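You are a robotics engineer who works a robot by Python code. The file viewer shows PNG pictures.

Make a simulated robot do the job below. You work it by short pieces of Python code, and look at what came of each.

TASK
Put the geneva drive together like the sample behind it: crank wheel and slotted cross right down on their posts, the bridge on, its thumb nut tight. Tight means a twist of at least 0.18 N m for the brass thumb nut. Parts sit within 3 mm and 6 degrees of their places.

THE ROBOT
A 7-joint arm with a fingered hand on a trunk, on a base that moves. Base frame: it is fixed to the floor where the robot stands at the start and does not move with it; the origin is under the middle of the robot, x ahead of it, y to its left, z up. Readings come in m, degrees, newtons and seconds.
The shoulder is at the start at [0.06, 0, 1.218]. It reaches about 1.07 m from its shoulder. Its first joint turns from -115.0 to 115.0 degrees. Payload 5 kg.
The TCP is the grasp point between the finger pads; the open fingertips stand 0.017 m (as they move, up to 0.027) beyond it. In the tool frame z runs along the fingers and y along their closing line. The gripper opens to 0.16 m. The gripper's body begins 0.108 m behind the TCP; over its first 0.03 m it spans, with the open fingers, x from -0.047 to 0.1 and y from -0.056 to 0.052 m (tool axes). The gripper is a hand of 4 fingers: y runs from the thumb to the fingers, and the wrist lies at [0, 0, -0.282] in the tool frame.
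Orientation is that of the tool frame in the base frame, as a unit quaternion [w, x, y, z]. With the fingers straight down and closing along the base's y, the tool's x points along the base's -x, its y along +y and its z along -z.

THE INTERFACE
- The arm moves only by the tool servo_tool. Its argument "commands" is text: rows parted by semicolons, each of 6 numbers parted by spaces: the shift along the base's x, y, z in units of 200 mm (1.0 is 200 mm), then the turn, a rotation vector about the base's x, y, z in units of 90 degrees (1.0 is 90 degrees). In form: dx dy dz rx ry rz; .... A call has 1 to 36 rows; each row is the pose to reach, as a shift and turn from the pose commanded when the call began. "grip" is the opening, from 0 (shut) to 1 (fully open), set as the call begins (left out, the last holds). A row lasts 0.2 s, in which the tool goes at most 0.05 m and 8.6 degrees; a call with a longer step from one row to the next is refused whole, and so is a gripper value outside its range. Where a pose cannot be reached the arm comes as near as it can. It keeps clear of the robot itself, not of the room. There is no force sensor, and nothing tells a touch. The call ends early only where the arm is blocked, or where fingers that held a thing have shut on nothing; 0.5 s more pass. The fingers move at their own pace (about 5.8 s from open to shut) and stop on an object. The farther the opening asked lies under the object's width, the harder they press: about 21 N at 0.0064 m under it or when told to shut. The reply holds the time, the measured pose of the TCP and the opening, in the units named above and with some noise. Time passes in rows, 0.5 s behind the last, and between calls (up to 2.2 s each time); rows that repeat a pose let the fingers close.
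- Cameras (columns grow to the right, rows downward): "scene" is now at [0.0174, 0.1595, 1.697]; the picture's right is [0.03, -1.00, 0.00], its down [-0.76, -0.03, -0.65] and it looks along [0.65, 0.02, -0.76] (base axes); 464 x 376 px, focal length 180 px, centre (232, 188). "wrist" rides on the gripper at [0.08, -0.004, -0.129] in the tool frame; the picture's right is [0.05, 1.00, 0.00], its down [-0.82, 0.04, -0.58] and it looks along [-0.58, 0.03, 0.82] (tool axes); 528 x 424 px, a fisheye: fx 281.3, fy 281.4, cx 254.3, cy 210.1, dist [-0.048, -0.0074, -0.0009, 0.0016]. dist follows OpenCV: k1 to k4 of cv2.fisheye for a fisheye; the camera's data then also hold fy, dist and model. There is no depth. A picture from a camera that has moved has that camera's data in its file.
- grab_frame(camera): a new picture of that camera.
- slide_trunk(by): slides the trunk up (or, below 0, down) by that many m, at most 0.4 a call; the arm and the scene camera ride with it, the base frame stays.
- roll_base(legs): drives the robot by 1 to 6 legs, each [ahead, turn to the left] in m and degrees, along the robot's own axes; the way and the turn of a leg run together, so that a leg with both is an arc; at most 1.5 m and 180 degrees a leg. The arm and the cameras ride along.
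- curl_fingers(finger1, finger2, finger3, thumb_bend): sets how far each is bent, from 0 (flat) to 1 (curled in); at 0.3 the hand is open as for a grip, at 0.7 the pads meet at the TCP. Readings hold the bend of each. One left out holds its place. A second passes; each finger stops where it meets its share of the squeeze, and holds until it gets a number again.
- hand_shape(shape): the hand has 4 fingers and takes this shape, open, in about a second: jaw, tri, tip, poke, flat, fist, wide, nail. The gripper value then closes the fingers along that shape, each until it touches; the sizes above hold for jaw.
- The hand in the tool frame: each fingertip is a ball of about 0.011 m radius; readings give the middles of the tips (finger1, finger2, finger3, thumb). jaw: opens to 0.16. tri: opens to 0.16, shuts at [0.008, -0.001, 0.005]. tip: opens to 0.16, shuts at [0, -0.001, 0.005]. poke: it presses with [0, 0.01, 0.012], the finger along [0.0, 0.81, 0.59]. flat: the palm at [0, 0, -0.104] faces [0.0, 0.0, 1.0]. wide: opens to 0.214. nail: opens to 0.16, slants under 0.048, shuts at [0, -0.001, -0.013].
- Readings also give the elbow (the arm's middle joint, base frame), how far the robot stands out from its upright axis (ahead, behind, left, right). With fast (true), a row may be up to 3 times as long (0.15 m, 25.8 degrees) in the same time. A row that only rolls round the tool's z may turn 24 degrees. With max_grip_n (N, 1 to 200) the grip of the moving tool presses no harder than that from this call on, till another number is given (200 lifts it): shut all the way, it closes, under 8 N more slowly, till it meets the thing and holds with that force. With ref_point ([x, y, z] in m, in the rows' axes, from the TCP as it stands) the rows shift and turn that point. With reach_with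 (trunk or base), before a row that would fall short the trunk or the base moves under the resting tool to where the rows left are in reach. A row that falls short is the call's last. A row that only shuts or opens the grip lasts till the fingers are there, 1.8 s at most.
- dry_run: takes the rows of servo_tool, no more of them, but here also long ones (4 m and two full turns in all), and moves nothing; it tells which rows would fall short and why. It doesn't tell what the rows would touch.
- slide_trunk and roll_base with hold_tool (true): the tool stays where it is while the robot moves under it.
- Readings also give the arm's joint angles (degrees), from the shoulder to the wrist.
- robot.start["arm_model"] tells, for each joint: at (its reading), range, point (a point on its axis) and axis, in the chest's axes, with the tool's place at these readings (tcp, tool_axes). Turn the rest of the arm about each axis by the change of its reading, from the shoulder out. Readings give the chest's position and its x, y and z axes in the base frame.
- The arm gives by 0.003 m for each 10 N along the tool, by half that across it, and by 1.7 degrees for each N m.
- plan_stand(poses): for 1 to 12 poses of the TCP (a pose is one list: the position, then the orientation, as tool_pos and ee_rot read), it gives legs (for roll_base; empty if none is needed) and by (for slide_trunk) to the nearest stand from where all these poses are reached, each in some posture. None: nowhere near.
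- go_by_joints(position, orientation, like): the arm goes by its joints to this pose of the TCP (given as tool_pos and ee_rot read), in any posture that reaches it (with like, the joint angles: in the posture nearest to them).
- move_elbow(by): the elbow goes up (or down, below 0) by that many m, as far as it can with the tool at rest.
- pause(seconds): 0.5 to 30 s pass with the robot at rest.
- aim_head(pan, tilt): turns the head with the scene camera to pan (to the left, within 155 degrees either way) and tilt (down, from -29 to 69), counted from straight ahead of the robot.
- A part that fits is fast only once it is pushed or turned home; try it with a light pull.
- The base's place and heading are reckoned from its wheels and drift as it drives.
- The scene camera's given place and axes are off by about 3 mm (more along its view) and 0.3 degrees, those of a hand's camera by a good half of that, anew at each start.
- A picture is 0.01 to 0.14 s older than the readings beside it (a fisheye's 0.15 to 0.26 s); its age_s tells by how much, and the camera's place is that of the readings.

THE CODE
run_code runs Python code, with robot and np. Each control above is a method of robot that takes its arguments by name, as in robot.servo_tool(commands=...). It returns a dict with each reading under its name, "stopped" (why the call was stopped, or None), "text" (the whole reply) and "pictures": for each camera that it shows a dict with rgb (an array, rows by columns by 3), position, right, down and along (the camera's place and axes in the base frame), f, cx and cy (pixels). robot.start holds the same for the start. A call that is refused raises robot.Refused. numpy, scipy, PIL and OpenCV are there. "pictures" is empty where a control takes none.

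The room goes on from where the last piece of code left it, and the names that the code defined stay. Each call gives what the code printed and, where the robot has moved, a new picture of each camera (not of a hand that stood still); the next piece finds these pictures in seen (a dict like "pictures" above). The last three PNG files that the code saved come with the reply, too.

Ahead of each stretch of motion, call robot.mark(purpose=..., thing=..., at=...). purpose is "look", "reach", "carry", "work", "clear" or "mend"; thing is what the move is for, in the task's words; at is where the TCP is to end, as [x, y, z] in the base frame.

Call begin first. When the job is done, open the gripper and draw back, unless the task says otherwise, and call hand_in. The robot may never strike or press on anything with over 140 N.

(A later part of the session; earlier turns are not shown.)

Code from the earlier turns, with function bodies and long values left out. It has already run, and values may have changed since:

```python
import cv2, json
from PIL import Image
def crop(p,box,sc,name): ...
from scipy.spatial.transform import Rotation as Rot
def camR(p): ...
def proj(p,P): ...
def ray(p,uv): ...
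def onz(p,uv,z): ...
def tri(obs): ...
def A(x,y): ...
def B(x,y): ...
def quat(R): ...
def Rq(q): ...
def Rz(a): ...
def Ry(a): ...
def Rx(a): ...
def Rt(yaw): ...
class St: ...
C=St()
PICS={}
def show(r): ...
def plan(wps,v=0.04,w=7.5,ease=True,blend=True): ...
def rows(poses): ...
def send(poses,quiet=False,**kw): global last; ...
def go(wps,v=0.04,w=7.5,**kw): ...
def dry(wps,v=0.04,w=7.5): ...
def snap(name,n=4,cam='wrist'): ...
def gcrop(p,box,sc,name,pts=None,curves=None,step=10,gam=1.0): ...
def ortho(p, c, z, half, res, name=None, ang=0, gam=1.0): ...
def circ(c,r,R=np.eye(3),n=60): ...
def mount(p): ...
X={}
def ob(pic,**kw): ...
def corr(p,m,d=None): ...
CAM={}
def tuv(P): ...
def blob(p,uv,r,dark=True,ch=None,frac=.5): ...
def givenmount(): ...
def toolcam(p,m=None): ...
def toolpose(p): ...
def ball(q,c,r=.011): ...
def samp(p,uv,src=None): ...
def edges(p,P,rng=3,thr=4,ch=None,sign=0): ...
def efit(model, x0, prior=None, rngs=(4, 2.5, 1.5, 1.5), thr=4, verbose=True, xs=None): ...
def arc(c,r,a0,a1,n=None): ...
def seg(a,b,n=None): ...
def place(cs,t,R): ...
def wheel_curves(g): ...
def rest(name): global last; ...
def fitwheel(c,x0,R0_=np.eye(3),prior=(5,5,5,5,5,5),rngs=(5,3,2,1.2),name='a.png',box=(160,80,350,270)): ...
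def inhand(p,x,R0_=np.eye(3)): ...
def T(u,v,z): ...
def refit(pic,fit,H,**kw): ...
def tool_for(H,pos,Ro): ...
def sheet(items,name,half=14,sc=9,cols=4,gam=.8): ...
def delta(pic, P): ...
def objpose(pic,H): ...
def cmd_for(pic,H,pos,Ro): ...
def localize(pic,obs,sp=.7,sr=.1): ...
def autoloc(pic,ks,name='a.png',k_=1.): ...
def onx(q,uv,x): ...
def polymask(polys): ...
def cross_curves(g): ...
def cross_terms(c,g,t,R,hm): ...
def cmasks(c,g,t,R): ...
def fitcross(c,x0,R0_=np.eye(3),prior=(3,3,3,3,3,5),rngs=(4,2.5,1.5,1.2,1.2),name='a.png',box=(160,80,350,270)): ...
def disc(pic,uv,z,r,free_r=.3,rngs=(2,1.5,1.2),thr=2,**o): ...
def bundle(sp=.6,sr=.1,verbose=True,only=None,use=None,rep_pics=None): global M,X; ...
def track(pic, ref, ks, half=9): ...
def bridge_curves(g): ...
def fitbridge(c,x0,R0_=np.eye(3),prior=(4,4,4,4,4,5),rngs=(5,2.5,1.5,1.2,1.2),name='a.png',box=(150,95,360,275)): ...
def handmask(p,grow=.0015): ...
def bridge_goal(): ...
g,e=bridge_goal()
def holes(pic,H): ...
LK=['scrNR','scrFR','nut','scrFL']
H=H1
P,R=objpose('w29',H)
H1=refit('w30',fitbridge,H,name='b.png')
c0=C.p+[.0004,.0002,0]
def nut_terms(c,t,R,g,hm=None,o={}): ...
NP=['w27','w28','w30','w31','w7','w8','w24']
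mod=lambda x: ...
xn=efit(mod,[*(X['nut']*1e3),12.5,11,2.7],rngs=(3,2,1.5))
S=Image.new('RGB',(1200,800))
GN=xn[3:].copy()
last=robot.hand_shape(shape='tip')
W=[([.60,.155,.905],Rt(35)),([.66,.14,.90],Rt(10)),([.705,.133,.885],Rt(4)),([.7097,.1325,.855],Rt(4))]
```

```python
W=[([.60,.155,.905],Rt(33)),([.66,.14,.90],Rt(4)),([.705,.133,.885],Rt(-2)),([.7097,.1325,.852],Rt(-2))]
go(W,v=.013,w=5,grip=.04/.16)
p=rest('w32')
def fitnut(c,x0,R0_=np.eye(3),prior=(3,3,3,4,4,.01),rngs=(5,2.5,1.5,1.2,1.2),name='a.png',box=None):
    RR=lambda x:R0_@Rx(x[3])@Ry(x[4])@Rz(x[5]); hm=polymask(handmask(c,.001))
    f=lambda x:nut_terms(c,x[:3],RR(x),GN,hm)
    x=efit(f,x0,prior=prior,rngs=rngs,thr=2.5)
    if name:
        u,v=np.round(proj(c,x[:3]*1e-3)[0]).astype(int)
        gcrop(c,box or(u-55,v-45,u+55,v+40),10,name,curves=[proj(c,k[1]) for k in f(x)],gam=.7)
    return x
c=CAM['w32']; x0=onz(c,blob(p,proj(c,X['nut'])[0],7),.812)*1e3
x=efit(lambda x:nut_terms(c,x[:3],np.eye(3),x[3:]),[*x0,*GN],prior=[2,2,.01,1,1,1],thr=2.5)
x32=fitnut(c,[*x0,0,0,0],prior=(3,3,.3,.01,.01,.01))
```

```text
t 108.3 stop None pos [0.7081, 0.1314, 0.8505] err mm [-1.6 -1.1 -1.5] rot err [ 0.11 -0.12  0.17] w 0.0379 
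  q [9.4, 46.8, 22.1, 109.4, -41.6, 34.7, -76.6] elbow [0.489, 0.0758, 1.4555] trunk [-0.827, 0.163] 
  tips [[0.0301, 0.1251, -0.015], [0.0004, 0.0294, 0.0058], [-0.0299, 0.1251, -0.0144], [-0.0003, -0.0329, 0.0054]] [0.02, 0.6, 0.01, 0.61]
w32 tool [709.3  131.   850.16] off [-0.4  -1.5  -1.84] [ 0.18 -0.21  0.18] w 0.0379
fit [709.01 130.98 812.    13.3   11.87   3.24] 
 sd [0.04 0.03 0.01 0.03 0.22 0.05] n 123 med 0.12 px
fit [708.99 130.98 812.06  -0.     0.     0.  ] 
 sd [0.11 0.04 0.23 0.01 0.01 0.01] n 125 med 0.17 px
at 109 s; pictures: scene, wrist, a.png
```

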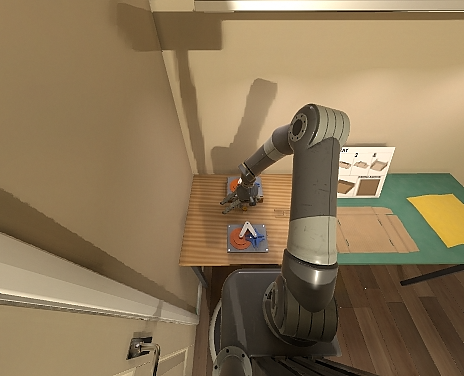

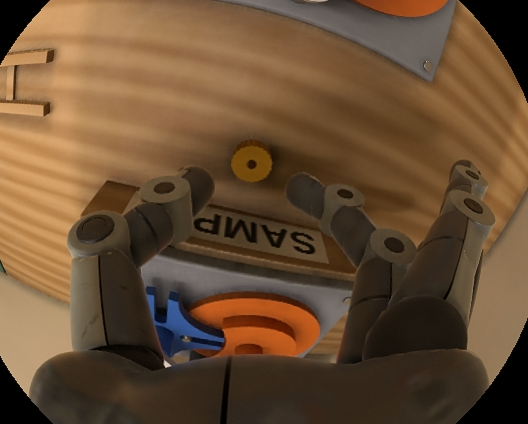

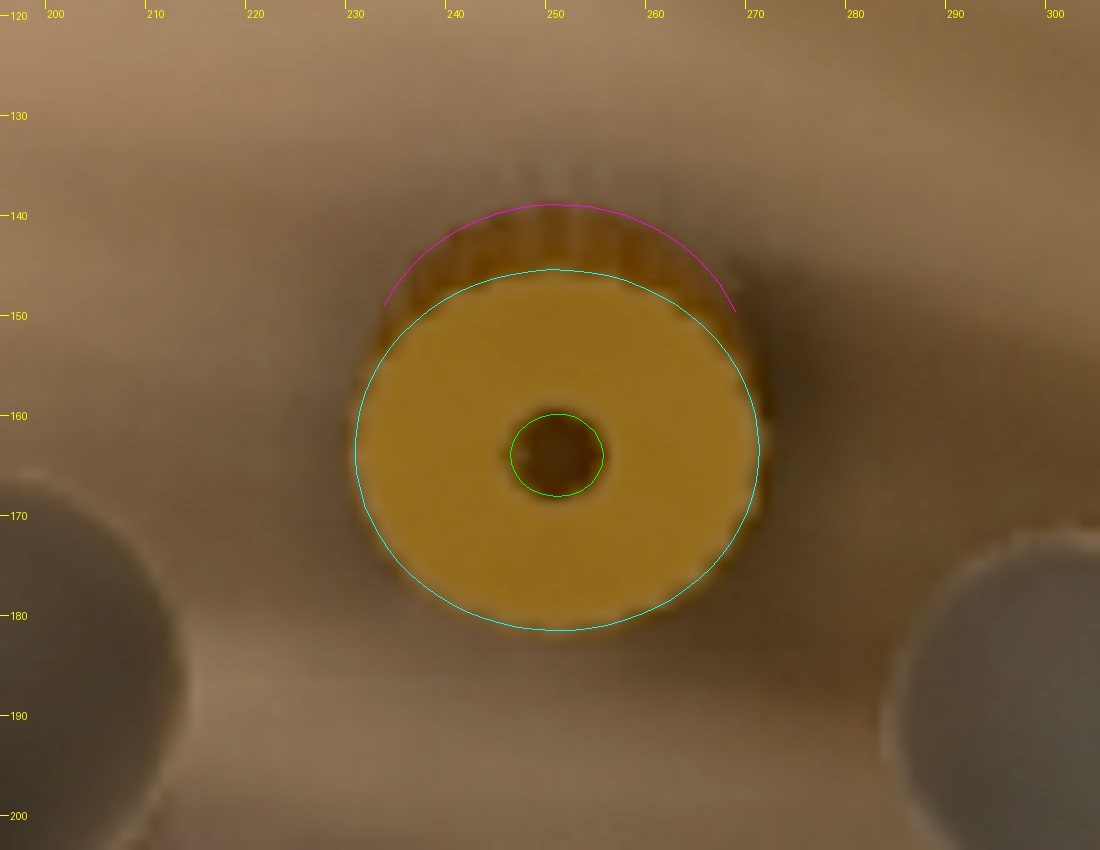

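```python
GN=np.array([13.3,11.9,3.2])
t,R=toolpose(PICS['w32']); tg=x32[:3]*1e-3-R@np.array([0,-.3,6.2])*1e-3
go([(C.p+tg-t,None)],v=.011)
p=rest('w33'); t,R=toolpose(p)
x33=fitnut(CAM['w33'],[*x32[:3],0,0,0],prior=(3,3,1,.01,.01,.01)); H=inhand(p,x33); print(H[0]*1e3)
```

```text
t 109.8 stop None pos [0.7089, 0.1324, 0.8196] err mm [-0.5 -0.4 -0.5] rot err [ 0.11 -0.12  0.17] w 0.0379 
  q [7.6, 50.5, 19.9, 108.3, -42.6, 31.4, -74.1] elbow [0.5028, 0.072, 1.4326] trunk [-0.827, 0.163] 
  tips [[0.0301, 0.1251, -0.015], [0.0004, 0.0294, 0.0058], [-0.0299, 0.1251, -0.0144], [-0.0003, -0.0329, 0.0054]] [0.02, 0.6, 0.01, 0.61]
w33 tool [708.25 133.4  819.55] off [-1.12  0.64 -0.55] [ 0.21 -0.28  0.13] w 0.0385
fit [708.09 132.7  812.4   -0.     0.     0.  ] 
 sd [0.14 0.03 0.25 0.01 0.01 0.01] n 125 med 0.17 px
[ 0.1722 -0.7348  7.1471]
at 110 s; pictures: scene, wrist, a.png
```

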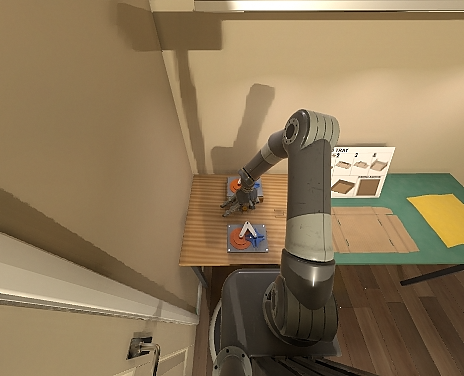

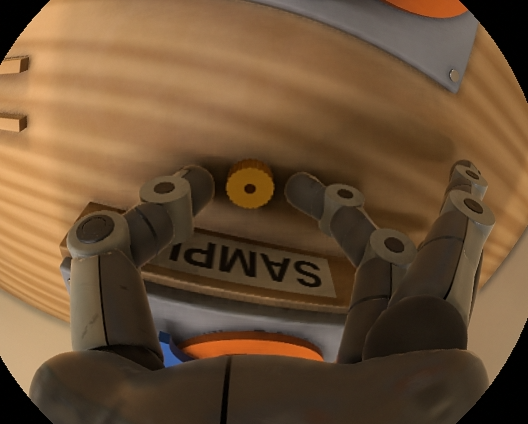

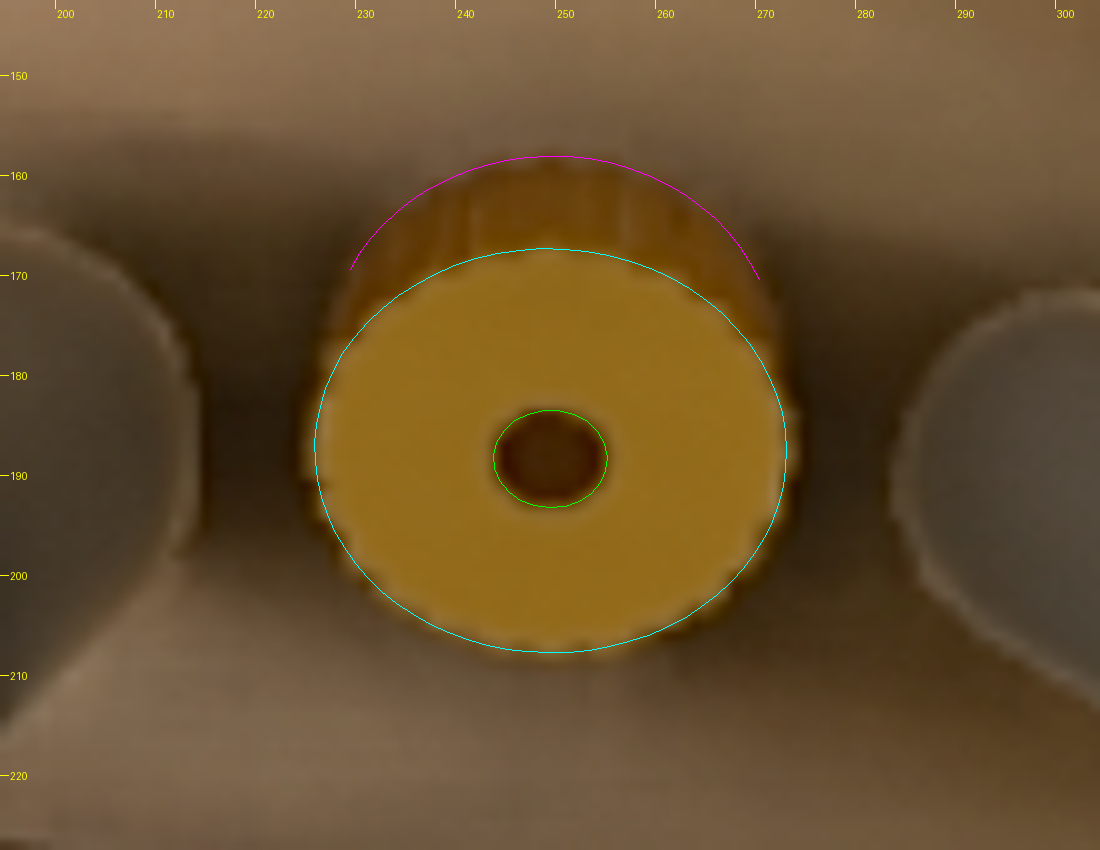

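```python
t=C.p+[0,-.0003,-.0013]
send([(t,C.R)]*3,grip=.021/.16)
robot.mark(purpose='carry',thing='brass thumb nut',at=[0.595,0.158,0.885])
go([(C.p+[0,0,.02],None)],v=.007)
p=rest('w34'); H=(np.array([0,-.3,6.3])*1e-3,H[1]); H=refit('w34',fitnut,H)
```

```text
t 111.4 stop None pos [0.7083, 0.1316, 0.8176] err mm [-1.1 -0.9 -1.2] rot err [ 0.11 -0.12  0.17] w 0.0243 
  q [7.5, 50.6, 19.8, 108.1, -42.7, 31.4, -74.1] elbow [0.5037, 0.0743, 1.4338] trunk [-0.827, 0.163] 
  tips [[0.03, 0.1178, -0.0089], [-0.0008, 0.02, 0.0048], [-0.0304, 0.1183, -0.0083], [0.0008, -0.0229, 0.0027]] [0.07, 0.66, 0.07, 0.64]
t 112.7 stop None pos [0.7081, 0.1315, 0.8376] err mm [-1.3 -1.  -1.2] rot err [ 0.11 -0.12  0.17] w 0.0159 
  q [8.6, 48.3, 21.1, 109.1, -42.1, 33.1, -75.5] elbow [0.4966, 0.0714, 1.4496] trunk [-0.827, 0.163] 
  tips [[0.0298, 0.1056, -0.0013], [-0.0001, 0.0155, 0.0054], [-0.0304, 0.111, -0.0038], [0.0003, -0.0179, 0.0031]] [0.18, 0.68, 0.12, 0.66]
w34 tool [707.85 131.8  837.02] off [-1.52 -0.65 -1.77] [ 0.2  -0.19 -0.01] w 0.0195
fit [711.07 131.02 825.19 -32.95  -3.86   0.  ] 
 sd [0.45 0.14 0.78 1.41 1.08 0.01] n 26 med 0.22 px
obj at [711.07 131.02 825.19] axis tilt x,y [-3.71 31.1 ] yaw 1.97 in tool [-3.2  -0.71 11.85]
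at 113 s; pictures: scene, wrist, a.png
```

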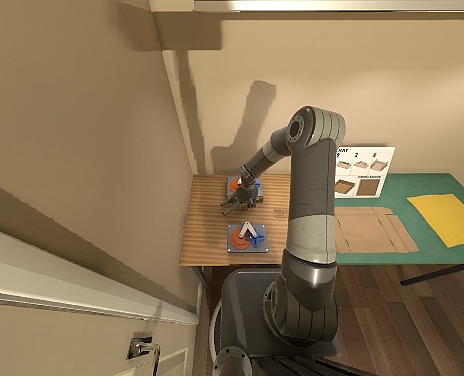

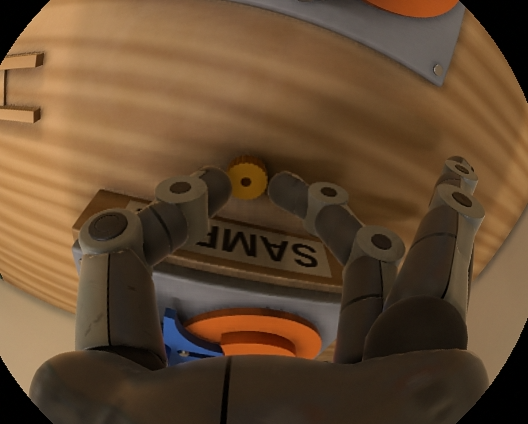

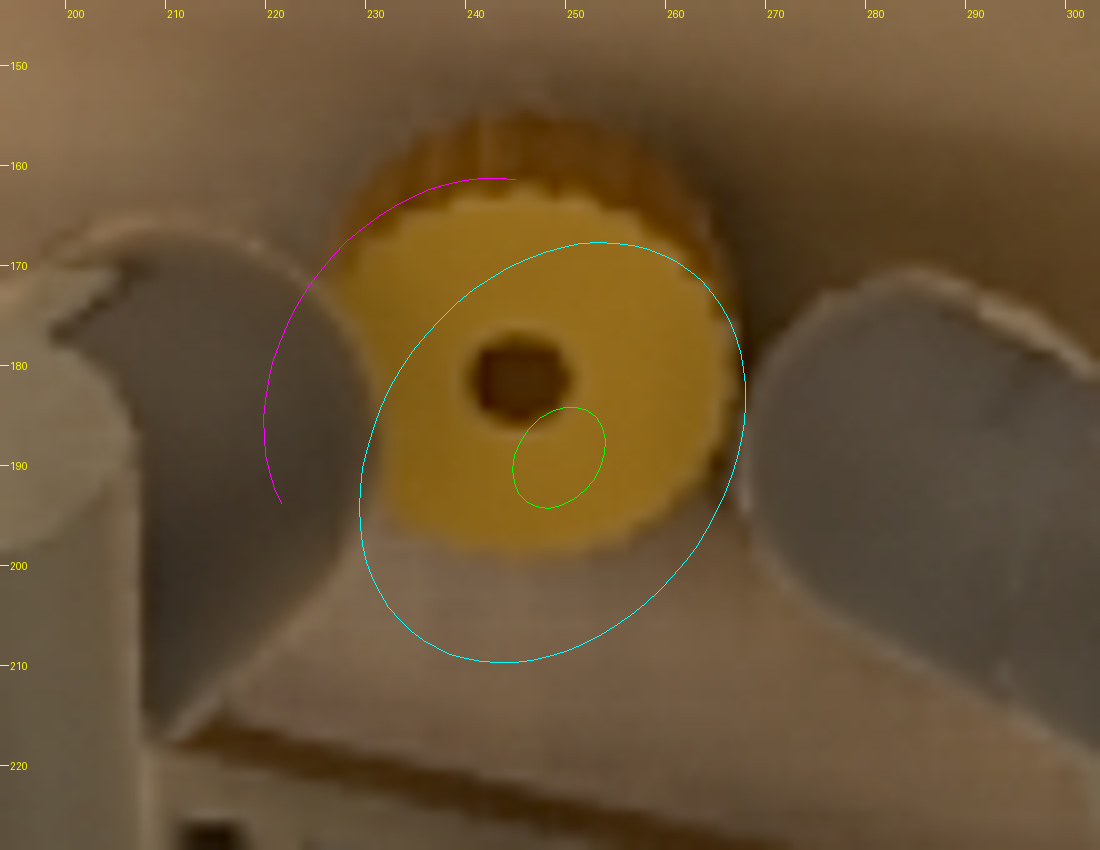

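```python
c=CAM['w34']; n2=onz(c,blob(PICS['w34'],(245.5,181.5),8),.8122); print(n2,tuv(n2))
x34=fitnut(c,[*(n2*1e3),0,0,0],name=None)
robot.mark(purpose='mend',thing='brass thumb nut',at=[n2[0],n2[1],.812])
go([([n2[0]+.001,n2[1]+.0007,.868],Rt(-9))],v=.015)
last=robot.hand_shape(shape='nail'); show(last)
send([(C.p,C.R)]*3,grip=.037/.16)
p=rest('w35'); gcrop(p,(120,110,400,270),5,'a.png',gam=.6)
```

```text
[0.7133 0.1283 0.8122] [0.6558 0.3086 0.8122]
fit [714.22 128.4  810.56  -0.01  -0.19   0.  ] 
 sd [0.2  0.05 0.38 0.51 0.36 0.01] n 100 med 0.12 px
t 114.2 stop None pos [0.7131, 0.1281, 0.8666] err mm [-1.2 -0.9 -1.4] rot err [ 0.23 -0.02 -0.29] w 0.0195 
  q [9.3, 45.2, 21.8, 108.7, -39.0, 36.7, -72.9] elbow [0.4844, 0.0724, 1.4653] trunk [-0.827, 0.163] 
  tips [[0.0299, 0.1247, -0.0151], [0.0001, 0.0207, 0.006], [-0.0297, 0.1242, -0.0146], [0.0004, -0.0236, 0.0039]] [0.01, 0.65, 0.02, 0.65]
t 115.1 stop None pos [0.7131, 0.1283, 0.8664] err mm [-1.2 -0.7 -1.6] rot err [ 0.11 -0.01 -0.18] w 0.1597 
  q [9.3, 45.2, 21.8, 108.8, -39.1, 36.7, -72.9] elbow [0.4844, 0.0724, 1.4653] trunk [-0.827, 0.163] 
  tips [[0.0299, 0.1247, -0.0151], [0.0001, 0.089, 0.0066], [-0.0297, 0.1242, -0.0146], [-0.0005, -0.0883, 0.0062]] [0.01, 0.31, 0.02, 0.32]
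t 118.4 stop None pos [0.7131, 0.1283, 0.8664] err mm [-1.2 -0.7 -1.6] rot err [ 0.11 -0.01 -0.18] w 0.037 
  q [9.3, 45.2, 21.8, 108.8, -39.1, 36.7, -72.9] elbow [0.4844, 0.0724, 1.4653] trunk [-0.827, 0.163] 
  tips [[0.0299, 0.1247, -0.0151], [-0.0005, 0.0292, -0.012], [-0.0301, 0.1246, -0.015], [-0.0006, -0.0309, -0.0133]] [0.01, 0.65, 0.01, 0.51]
w35 tool [713.24 128.11 865.99] off [-1.1  -0.89 -2.01] [ 0.23 -0.05 -0.14] w 0.037
at 119 s; pictures: scene, wrist, a.png
```

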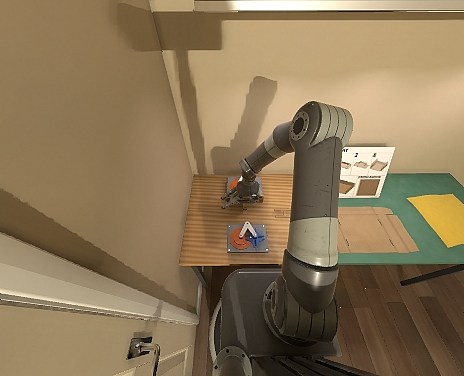

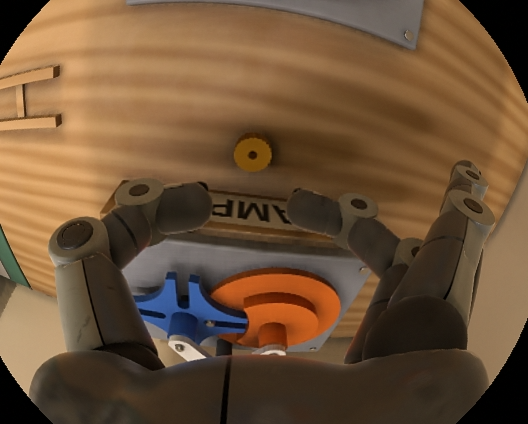

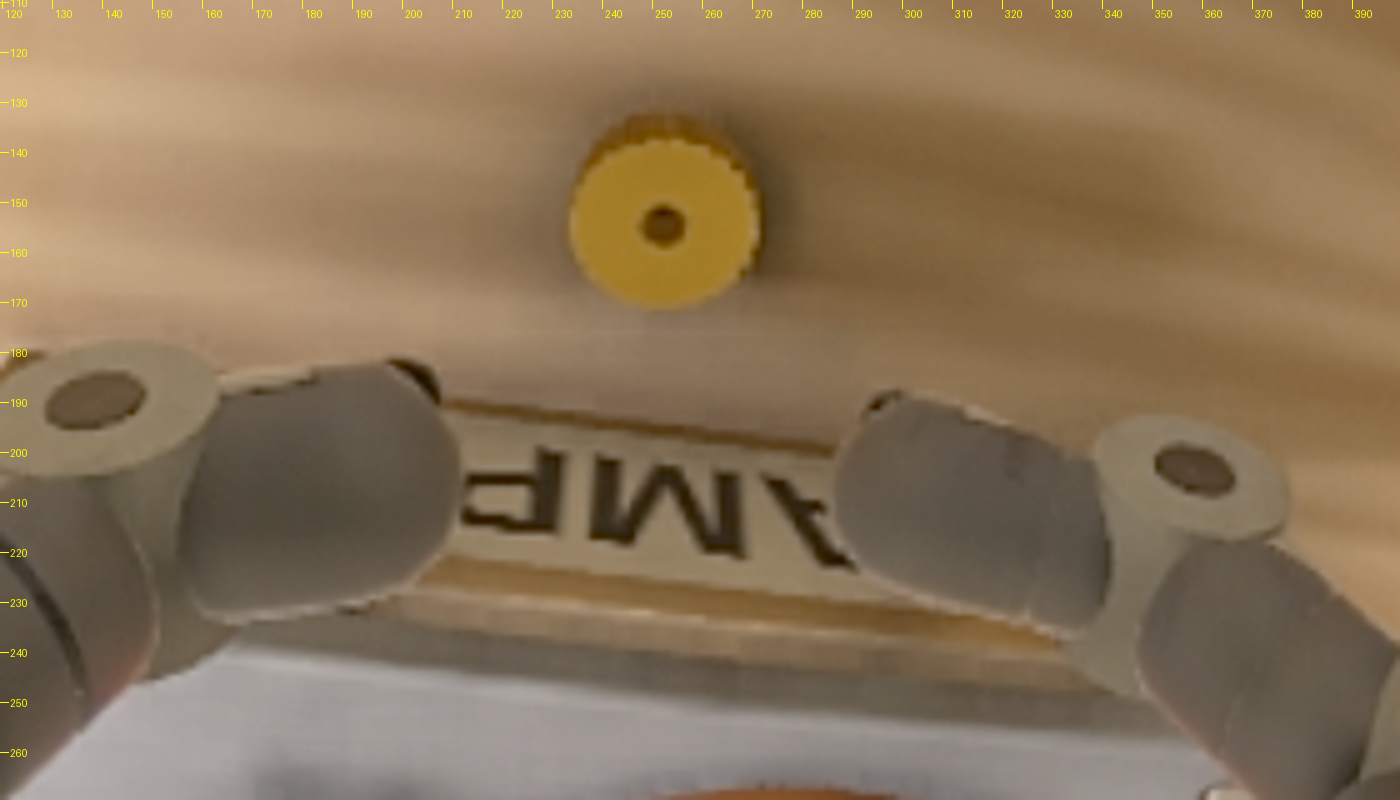

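```python
p=PICS['w35']; q=toolcam(p)
for uv in[(207.5,189),(205,184),(198,181.5),(292.5,191),(300,187.5)]: print(uv,[np.round(onx(q,uv,x)*1e3,1) for x in(.003,.006)])
c=CAM['w35']; n2=onz(c,blob(p,(252,154.5),7),.8115); print(n2)
x35=fitnut(c,[*(n2*1e3),0,0,0],prior=(3,3,1,.01,.01,.01),name=None)
t,R=toolpose(p); R=Rz(3)@R
tg=x35[:3]*1e-3-R@np.array([-.2,0,5.5-11.9])*1e-3
go([(C.p+tg-t,Rz(3)@C.R)],v=.014)
p=rest('w36'); t,R=toolpose(p)
x36=fitnut(CAM['w36'],[*x35[:3],0,0,0],prior=(3,3,1,.01,.01,.01)); H=inhand(p,x36); print(H[0]*1e3)
```

```text
(207.5, 189) [array([  3. , -23.5,   0.1]), array([  6. , -22.7,  -4.9])]
(205, 184) [array([  3. , -25.6,   5.3]), array([  6. , -24.7,   0.2])]
(198, 181.5) [array([  3. , -30.1,   7.8]), array([  6. , -29. ,   2.6])]
(292.5, 191) [array([ 3. , 22.8,  1.9]), array([ 6. , 21.8, -3.1])]
(300, 187.5) [array([ 3. , 27.6,  6.2]), array([ 6. , 26.4,  1. ])]
[0.7134 0.1287 0.8115]
fit [713.53 128.74 811.27  -0.    -0.    -0.  ] 
 sd [0.15 0.04 0.36 0.01 0.01 0.01] n 124 med 0.13 px
t 120.5 stop None pos [0.7132, 0.1283, 0.8061] err mm [-1.2 -1.4 -0.8] rot err [ 0.11 -0.12 -0.19] w 0.037 
  q [6.6, 52.3, 18.4, 106.7, -41.6, 30.4, -70.5] elbow [0.512, 0.0725, 1.4211] trunk [-0.827, 0.163] 
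  tips [[0.0299, 0.1247, -0.0151], [-0.0005, 0.0292, -0.012], [-0.0301, 0.1246, -0.015], [-0.0006, -0.0309, -0.0133]] [0.01, 0.65, 0.01, 0.51]
w36 tool [713.84 128.13 804.89] off [-0.6  -1.55 -1.99] [ 0.15 -0.24 -0.22] w 0.037
fit [714.34 127.63 811.74  -0.     0.     0.  ] 
 sd [0.14 0.03 0.22 0.01 0.01 0.01] n 126 med 0.18 px
[-0.5759 -0.424  -6.8473]
at 121 s; pictures: scene, wrist, a.png
```

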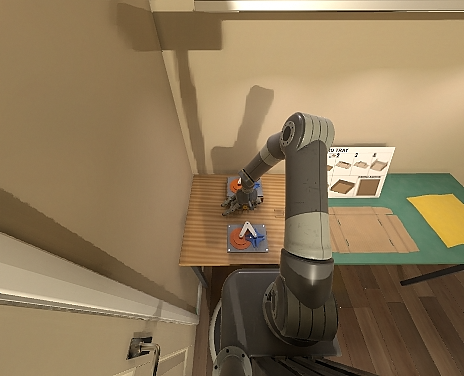

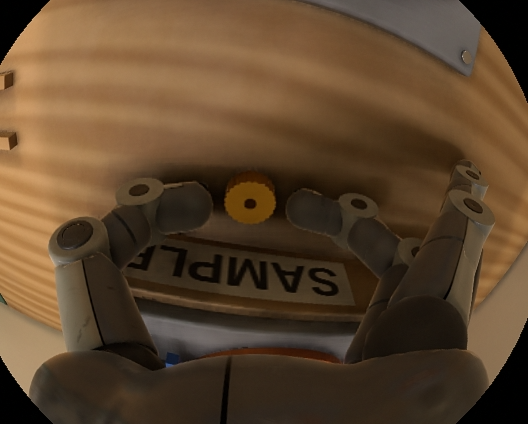

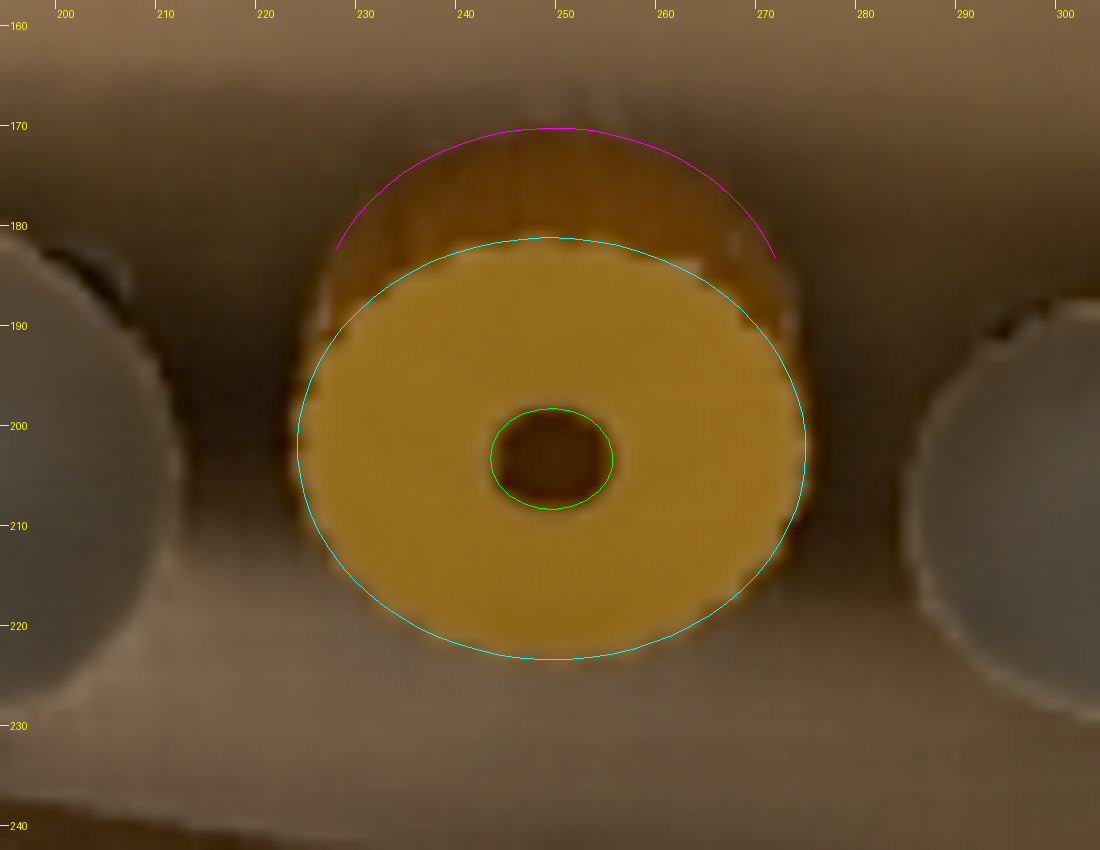

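```python
def tipfit(p):
    q=toolcam(p); out=[]
    for i in(1,3):
        c=p['last']['fingertips'][i]
        def sil(x):
            cc=np.array([0,x[0],x[1]])*1e-3; r=x[2]*1e-3
            d=cc-q['position']; D=np.linalg.norm(d); d/=D; a=np.cross(d,[0,1,0.]);a/=np.linalg.norm(a); b=np.cross(d,a)
            t=np.radians(np.linspace(0,170,40) if i<3 else np.linspace(190,360,40))
            return [(q,cc-d*r*r/D+r*(np.cos(t)[:,None]*a+np.sin(t)[:,None]*b),{})]
        out.append(np.round(efit(sil,[c[1]*1e3,c[2]*1e3+2,10.5 if i<3 else 12.2],prior=[3,3,.2],rngs=(4,2,1.5),verbose=False,thr=2),1).tolist())
    return out
def shift(a,b,uv,h=10,s_=6):
    u,v=uv; A_=a['rgb'][v-h:v+h+1,u-h:u+h+1].astype(np.float32); B_=b['rgb'][v-h-s_:v+h+s_+1,u-h-s_:u+h+s_+1].astype(np.float32)
    m=cv2.matchTemplate(B_,A_,cv2.TM_CCOEFF_NORMED); i,j=np.unravel_index(m.argmax(),m.shape); i=min(max(i,1),2*s_-1); j=min(max(j,1),2*s_-1)
    sub=lambda l,c_,r:(l-r)/(2*(l-2*c_+r)); return np.round([j+sub(*m[i,j-1:j+2])-s_,i+sub(*m[i-1:i+2,j])-s_],2)
c0=C.p+C.R@[-.0003,0,0]
send([(c0+[0,0,z*1e-3],C.R) for z in(-2,-3.2,-4.2)])
p=rest('w37'); x37=fitnut(CAM['w37'],[*x36[:3],0,0,0],prior=(3,3,1,.01,.01,.01)); H=inhand(p,x37); print(H[0]*1e3)
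for n in('w35','w36','w37'): print(n,tipfit(PICS[n]),shift(PICS['w35'],PICS[n],(139,190)),shift(PICS['w35'],PICS[n],(358,204)))
```

```text
t 121.9 stop None pos [0.7139, 0.1281, 0.8016] err mm [-0.8 -1.5 -1.1] rot err [ 0.11 -0.12 -0.19] w 0.037 
  q [6.5, 52.9, 18.2, 106.3, -41.7, 30.2, -70.5] elbow [0.5159, 0.0736, 1.4209] trunk [-0.827, 0.163] 
  tips [[0.0299, 0.1247, -0.0151], [-0.0005, 0.0292, -0.012], [-0.0301, 0.1246, -0.015], [-0.0006, -0.0309, -0.0133]] [0.01, 0.65, 0.01, 0.51]
w37 tool [715.15 128.44 802.06] off [ 0.42 -1.21 -0.62] [ 0.08 -0.29 -0.19] w 0.037
fit [714.62 129.08 812.76  -0.     0.    -0.  ] 
 sd [0.15 0.03 0.22 0.01 0.01 0.01] n 126 med 0.20 px
[  0.5428   0.6076 -10.6956]
w35 [[29.4, -11.2, 10.9], [-33.7, -11.2, 13.8]] [ 0.05 -0.  ] [-0. -0.]
w36 [[28.6, -10.3, 10.7], [-31.8, -11.5, 12.3]] [ 0.04 -0.02] [-0.08  0.11]
w37 [[28.6, -10.3, 10.7], [-31.7, -11.6, 12.2]] [ 0.05 -0.  ] [-0.1   0.16]
at 122 s; pictures: scene, wrist, a.png
```

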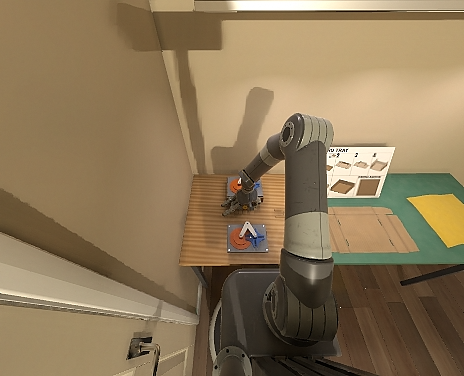

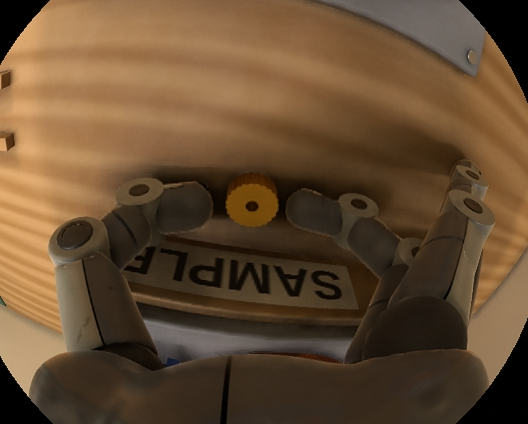

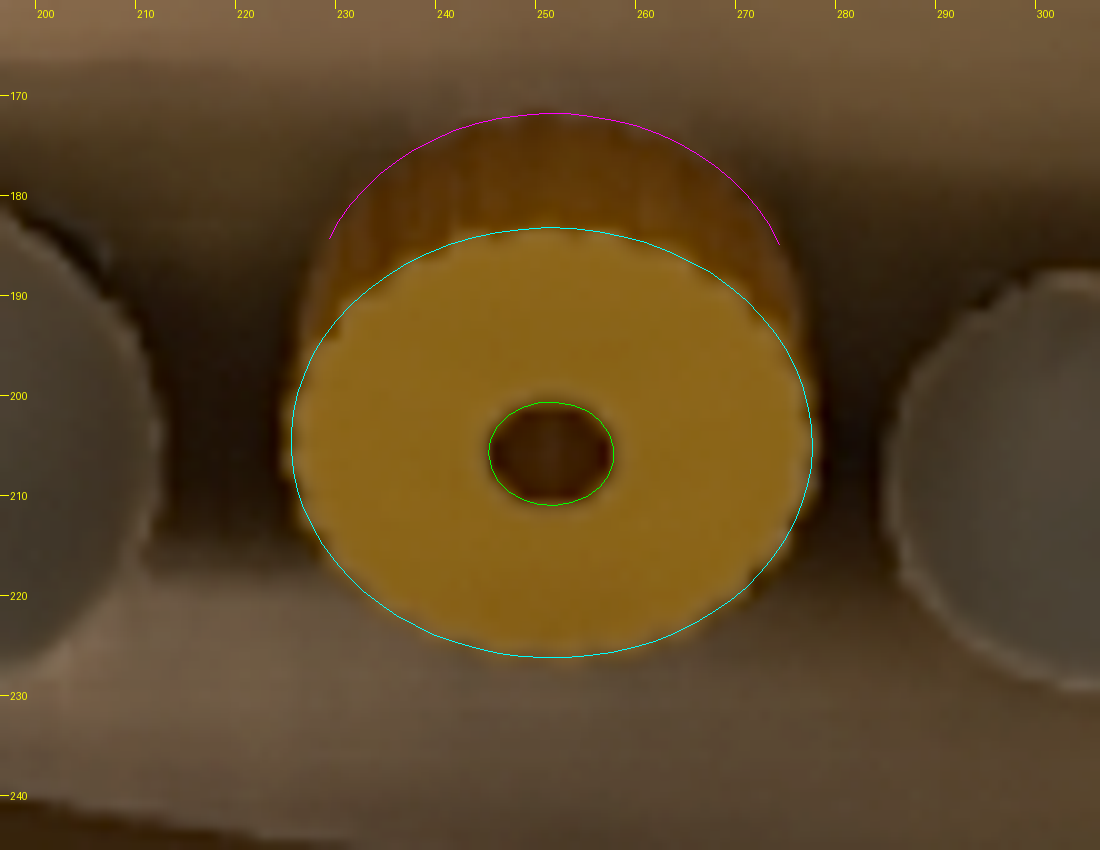

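```python
t=C.p+C.R@[.0003,.0009,.0012]
send([(t,C.R)],quiet=True)
send([(t,C.R)]*2,grip=0,max_grip_n=5)
p=rest('w38'); H=(np.array([0,-.7,-11.7])*1e-3,H[1]); H=refit('w38',fitnut,H); print(tipfit(p))
```

```text
t 124.6 stop None pos [0.7136, 0.1301, 0.8025] err mm [-0.9 -0.5  1. ] rot err [ 0.67 -0.38 -0.19] w 0.0211 
  q [7.1, 52.9, 18.8, 106.5, -41.4, 30.0, -70.9] elbow [0.5145, 0.0736, 1.4228] trunk [-0.827, 0.163] 
  tips [[0.0297, 0.1123, -0.0043], [-0.0004, 0.0195, -0.0118], [-0.0299, 0.1118, -0.0049], [0.0003, -0.0249, -0.0139]] [0.13, 0.71, 0.13, 0.54]
w38 tool [714.13 131.63 803.96] off [-0.4   1.06  2.47] [ 1.42 -0.55 -0.12] w 0.021
fit [714.42 128.68 814.86   2.2    0.36  -0.  ] 
 sd [0.17 0.04 0.27 0.44 0.32 0.01] n 99 med 0.15 px
obj at [714.42 128.68 814.86] axis tilt x,y [ 0.11 -3.54] yaw 0.09 in tool [ -0.68  -2.62 -10.97]
[[19.1, -9.2, 10.2], [-26.4, -11.9, 12.6]]
at 125 s; pictures: scene, wrist, a.png
```

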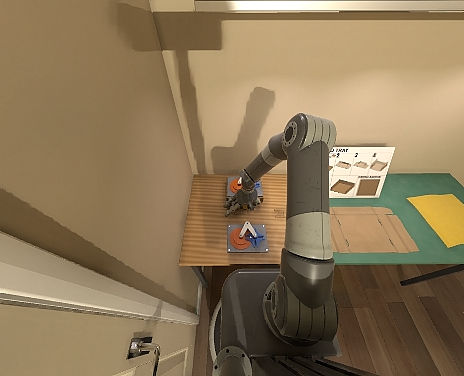

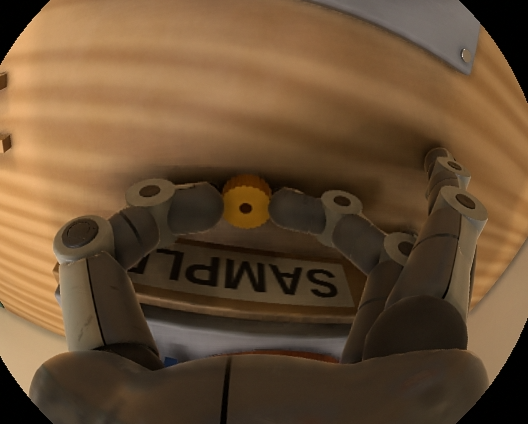

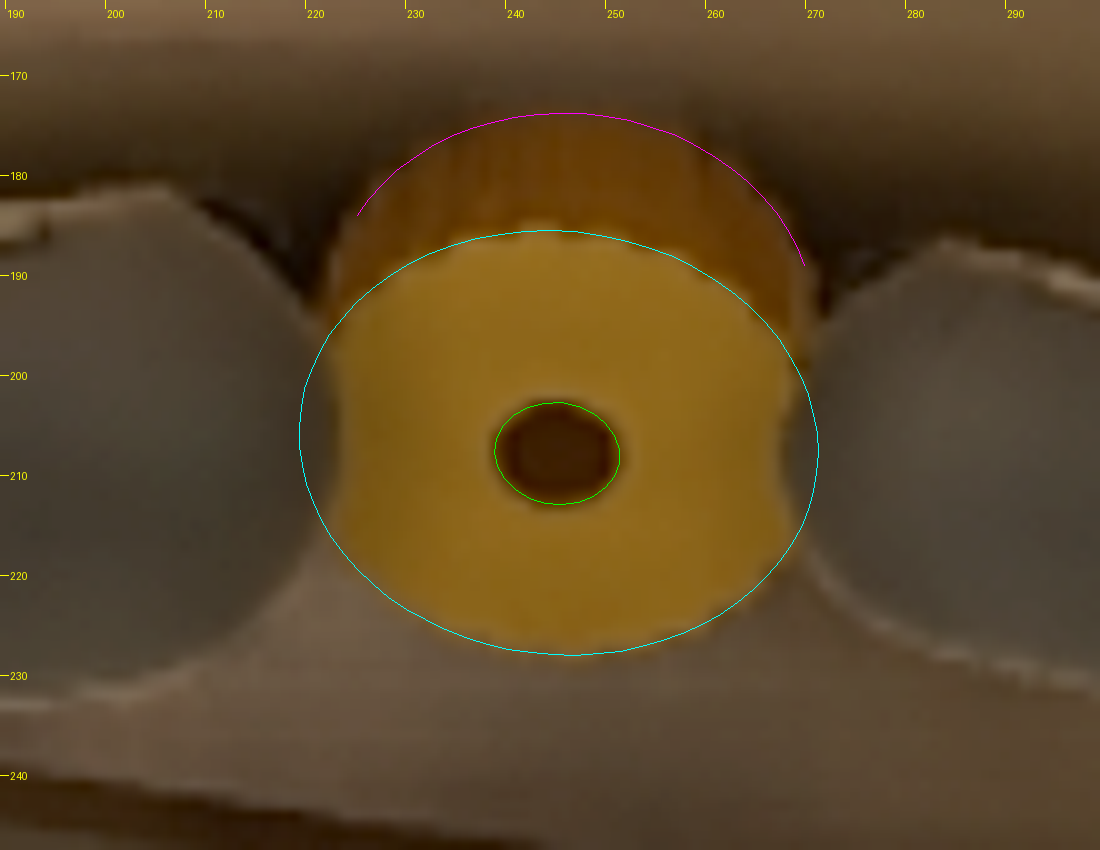

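```python
robot.mark(purpose='carry',thing='brass thumb nut',at=[0.595,0.158,0.87])
go([(C.p+[0,0,.012],None)],v=.005)
p=rest('w39'); H=refit('w39',fitnut,H); print(tipfit(p),last['fingertips'],last['bend'])
```

```text
t 126.3 stop None pos [0.7131, 0.1293, 0.8116] err mm [-1.4 -1.3 -1.9] rot err [ 0.11 -0.12 -0.07] w 0.021 
  q [6.8, 51.5, 18.9, 106.9, -41.4, 31.3, -71.1] elbow [0.5076, 0.0704, 1.4299] trunk [-0.827, 0.163] 
  tips [[0.0308, 0.0991, 0.0017], [-0.0004, 0.0195, -0.0118], [-0.0296, 0.1014, 0.0022], [0.0003, -0.0249, -0.0139]] [0.23, 0.71, 0.22, 0.54]
w39 tool [713.36 129.99 812.85] off [-1.17 -0.58 -0.63] [ 0.08 -0.07 -0.07] w 0.021
fit [713.43 127.34 824.33  -0.36   0.43  -0.  ] 
 sd [0.17 0.04 0.26 0.42 0.3  0.01] n 99 med 0.14 px
obj at [713.43 127.34 824.33] axis tilt x,y [ 1.02 -1.84] yaw 0.14 in tool [ -0.36  -2.61 -11.48]
[[19.2, -9.2, 10.2], [-27.0, -12.5, 13.2]] [[0.0308, 0.0991, 0.0017], [-0.0004, 0.0195, -0.0118], [-0.0296, 0.1014, 0.0022], [0.0003, -0.0249, -0.0139]] [0.23, 0.71, 0.22, 0.54]
at 127 s; pictures: scene, wrist, a.png
```

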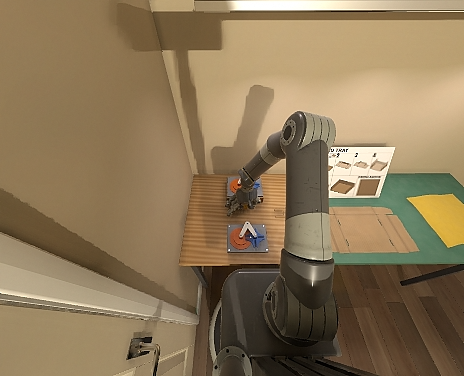

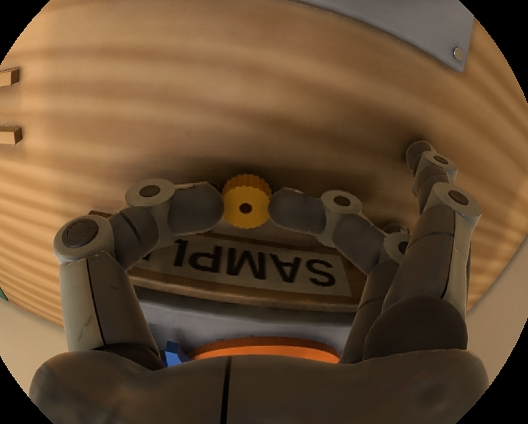

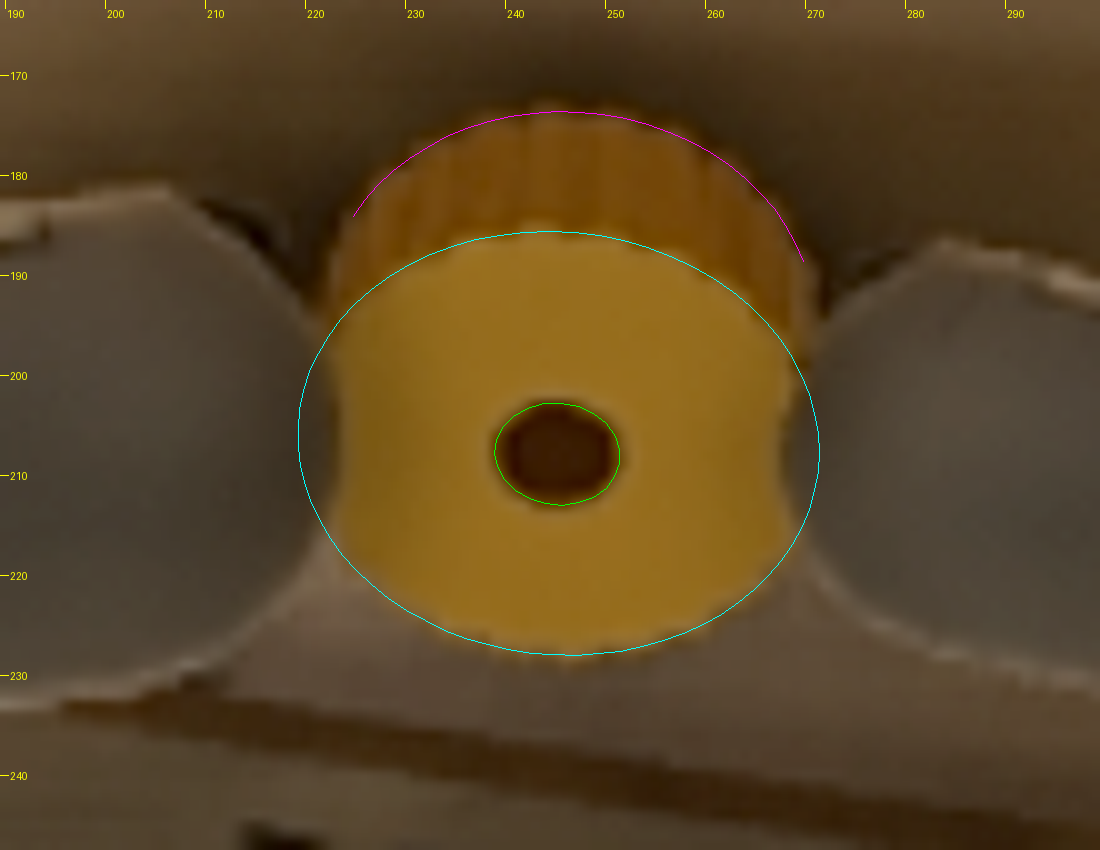

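```python
last=robot.curl_fingers(finger1=0.0,finger3=0.0); show(last); print(last['text'])
p=rest('w40'); H=refit('w40',fitnut,H); print(tipfit(p),last['fingertips'],last['bend'])
```

```text
t 127.7 stop None pos [0.7133, 0.1293, 0.8115] err mm [-1.2 -1.3 -2. ] rot err [-0.01 -0.11 -0.07] w 0.1227 
  q [6.7, 51.5, 18.8, 106.8, -41.5, 31.3, -71.0] elbow [0.5142, 0.0736, 1.4314] trunk [-0.827, 0.163] 
  tips [[0.0298, 0.1087, -0.0034], [-0.0004, 0.0195, -0.0118], [-0.0305, 0.1094, -0.0037], [0.0003, -0.0249, -0.0139]] [0.16, 0.71, 0.14, 0.54]
clock: 127.7
tool_pos: [0.7133, 0.1293, 0.8115]
ee_rot: [0.001, 0.053, 0.999, 0.0]
grip_width: 0.1227
shape: fingers
bend: [0.16, 0.71, 0.14, 0.54]
fingertips: [[0.0298, 0.1087, -0.0034], [-0.0004, 0.0195, -0.0118], [-0.0305, 0.1094, -0.0037], [0.0003, -0.0249, -0.0139]]
joint angles: [6.7, 51.5, 18.8, 106.8, -41.5, 31.3, -71.0]
elbow: [0.5142, 0.0736, 1.4314]
trunk travel left (down, up): [-0.827, 0.163]
robot x, y, heading: [0.1469, 0.2023, -14.8]
stands out: [0.631, 0.302, 0.345, 0.345]
chest position: [0.1448, 0.1995, 1.2175]
chest axes: [[0.9662, -0.2578, -0.0001], [0.2578, 0.9662, -0.0001], [0.0001, 0.0, 1.0]]
head pan, tilt: [-0.1, 52.1]
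w40 tool [713.36 130.1  812.75] off [-1.17 -0.47 -0.73] [ 0.09 -0.07 -0.09] w 0.1238
fit [713.43 127.44 824.22  -0.04   0.01  -0.  ] 
 sd [0.17 0.04 0.26 0.42 0.3  0.01] n 99 med 0.14 px
obj at [713.43 127.44 824.22] axis tilt x,y [ 1.02 -1.8 ] yaw 0.13 in tool [ -0.36  -2.61 -11.47]
[[19.2, -9.2, 10.2], [-26.9, -12.5, 13.2]] [[0.0302, 0.1097, -0.0024], [-0.0004, 0.0195, -0.0118], [-0.0304, 0.1126, -0.0045], [0.0003, -0.0249, -0.0139]] [0.15, 0.71, 0.13, 0.54]
at 128 s; pictures: scene, wrist, a.png
```

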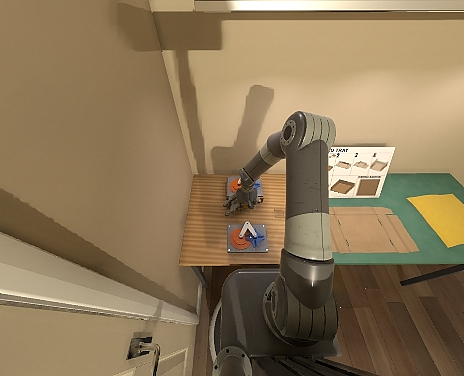

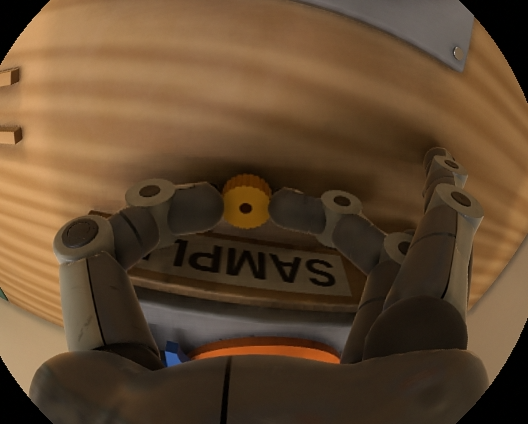

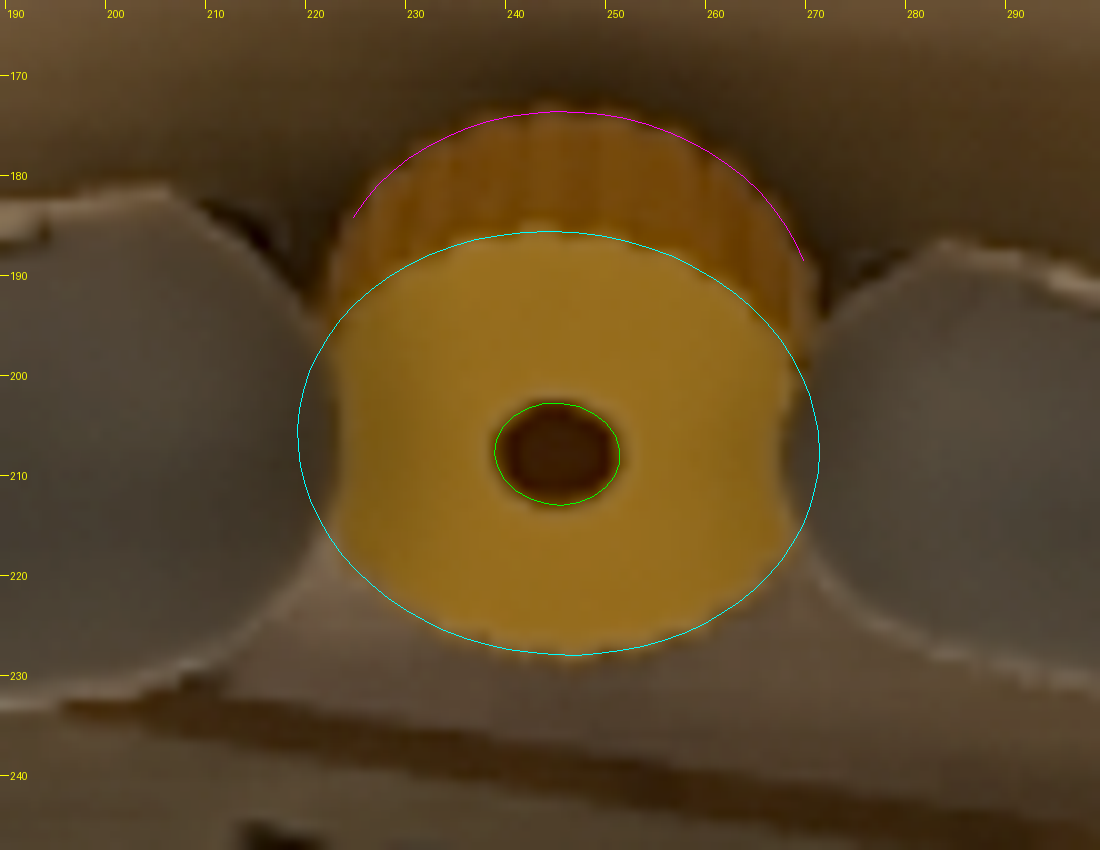

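```python
def nut_tool(H,pos,yaw):
    # tool pose with the nut's top centre at pos, its axis upright, and the hand at this yaw
    R=Rt(yaw); a=R@H[1][:,2]; v=np.cross(a,[0,0,1.]); R=Rot.from_rotvec(v).as_matrix()@R
    return np.array(pos)-R@H[0],R
S_=X['stud'].copy()
t,R=nut_tool(H,S_+[0,0,.0119+.028],110)
W=[(C.p+[-.003,0,.06],None),([.66,.142,.893],Rt(35)),(t+[.001,.0005,.001],R)]
dry(W,v=.012,w=8)
go(W,v=.012,w=8)
p=rest('w41'); H=refit('w41',fitnut,H); print(tipfit(p),last['fingertips'],last['bend'])
ks=['stud','scrNR','scrFR','scrFL','s_scrR','s_scrL','postC','postW']
sheet([('w41',proj(CAM['w41'],X[k])[0],k) for k in ks],'b.png',half=12,cols=4,sc=13)
```

```text
every row is in reach
fingertips at the last pose, as now bent (base frame): [[0.5, 0.091, 0.894], [0.574, 0.149, 0.906], [0.478, 0.147, 0.897], [0.616, 0.165, 0.909]]
t 132.9 stop None pos [0.5929, 0.1565, 0.893] err mm [-0.9 -0.8 -2.8] rot err [ 0.02 -0.03 -0.05] w 0.1238 
  q [31.2, 39.0, 44.8, 132.0, -65.6, 34.3, -164.5] elbow [0.404, 0.0114, 1.5015] trunk [-0.827, 0.163] 
  tips [[0.0302, 0.1097, -0.0024], [-0.0004, 0.0195, -0.0118], [-0.0304, 0.1126, -0.0045], [0.0003, -0.0249, -0.0139]] [0.15, 0.71, 0.13, 0.54]
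w41 tool [593.07 156.77 895.13] off [-0.71 -0.54 -0.71] [ 0.08  0.01 -0.14] w 0.1238
fit [595.16 157.82 906.43   0.46  -0.14  -0.  ] 
 sd [0.07 0.18 0.28 0.49 0.35 0.01] n 96 med 0.20 px
obj at [595.16 157.82 906.43] axis tilt x,y [ 0.49 -0.  ] yaw 116.05 in tool [ -0.54  -2.64 -11.22]
[[19.6, -9.2, 10.8], [-25.9, -12.1, 12.3]] [[0.0302, 0.1097, -0.0024], [-0.0004, 0.0195, -0.0118], [-0.0304, 0.1126, -0.0045], [0.0003, -0.0249, -0.0139]] [0.15, 0.71, 0.13, 0.54]
at 133 s; pictures: scene, wrist, a.png, b.png
```

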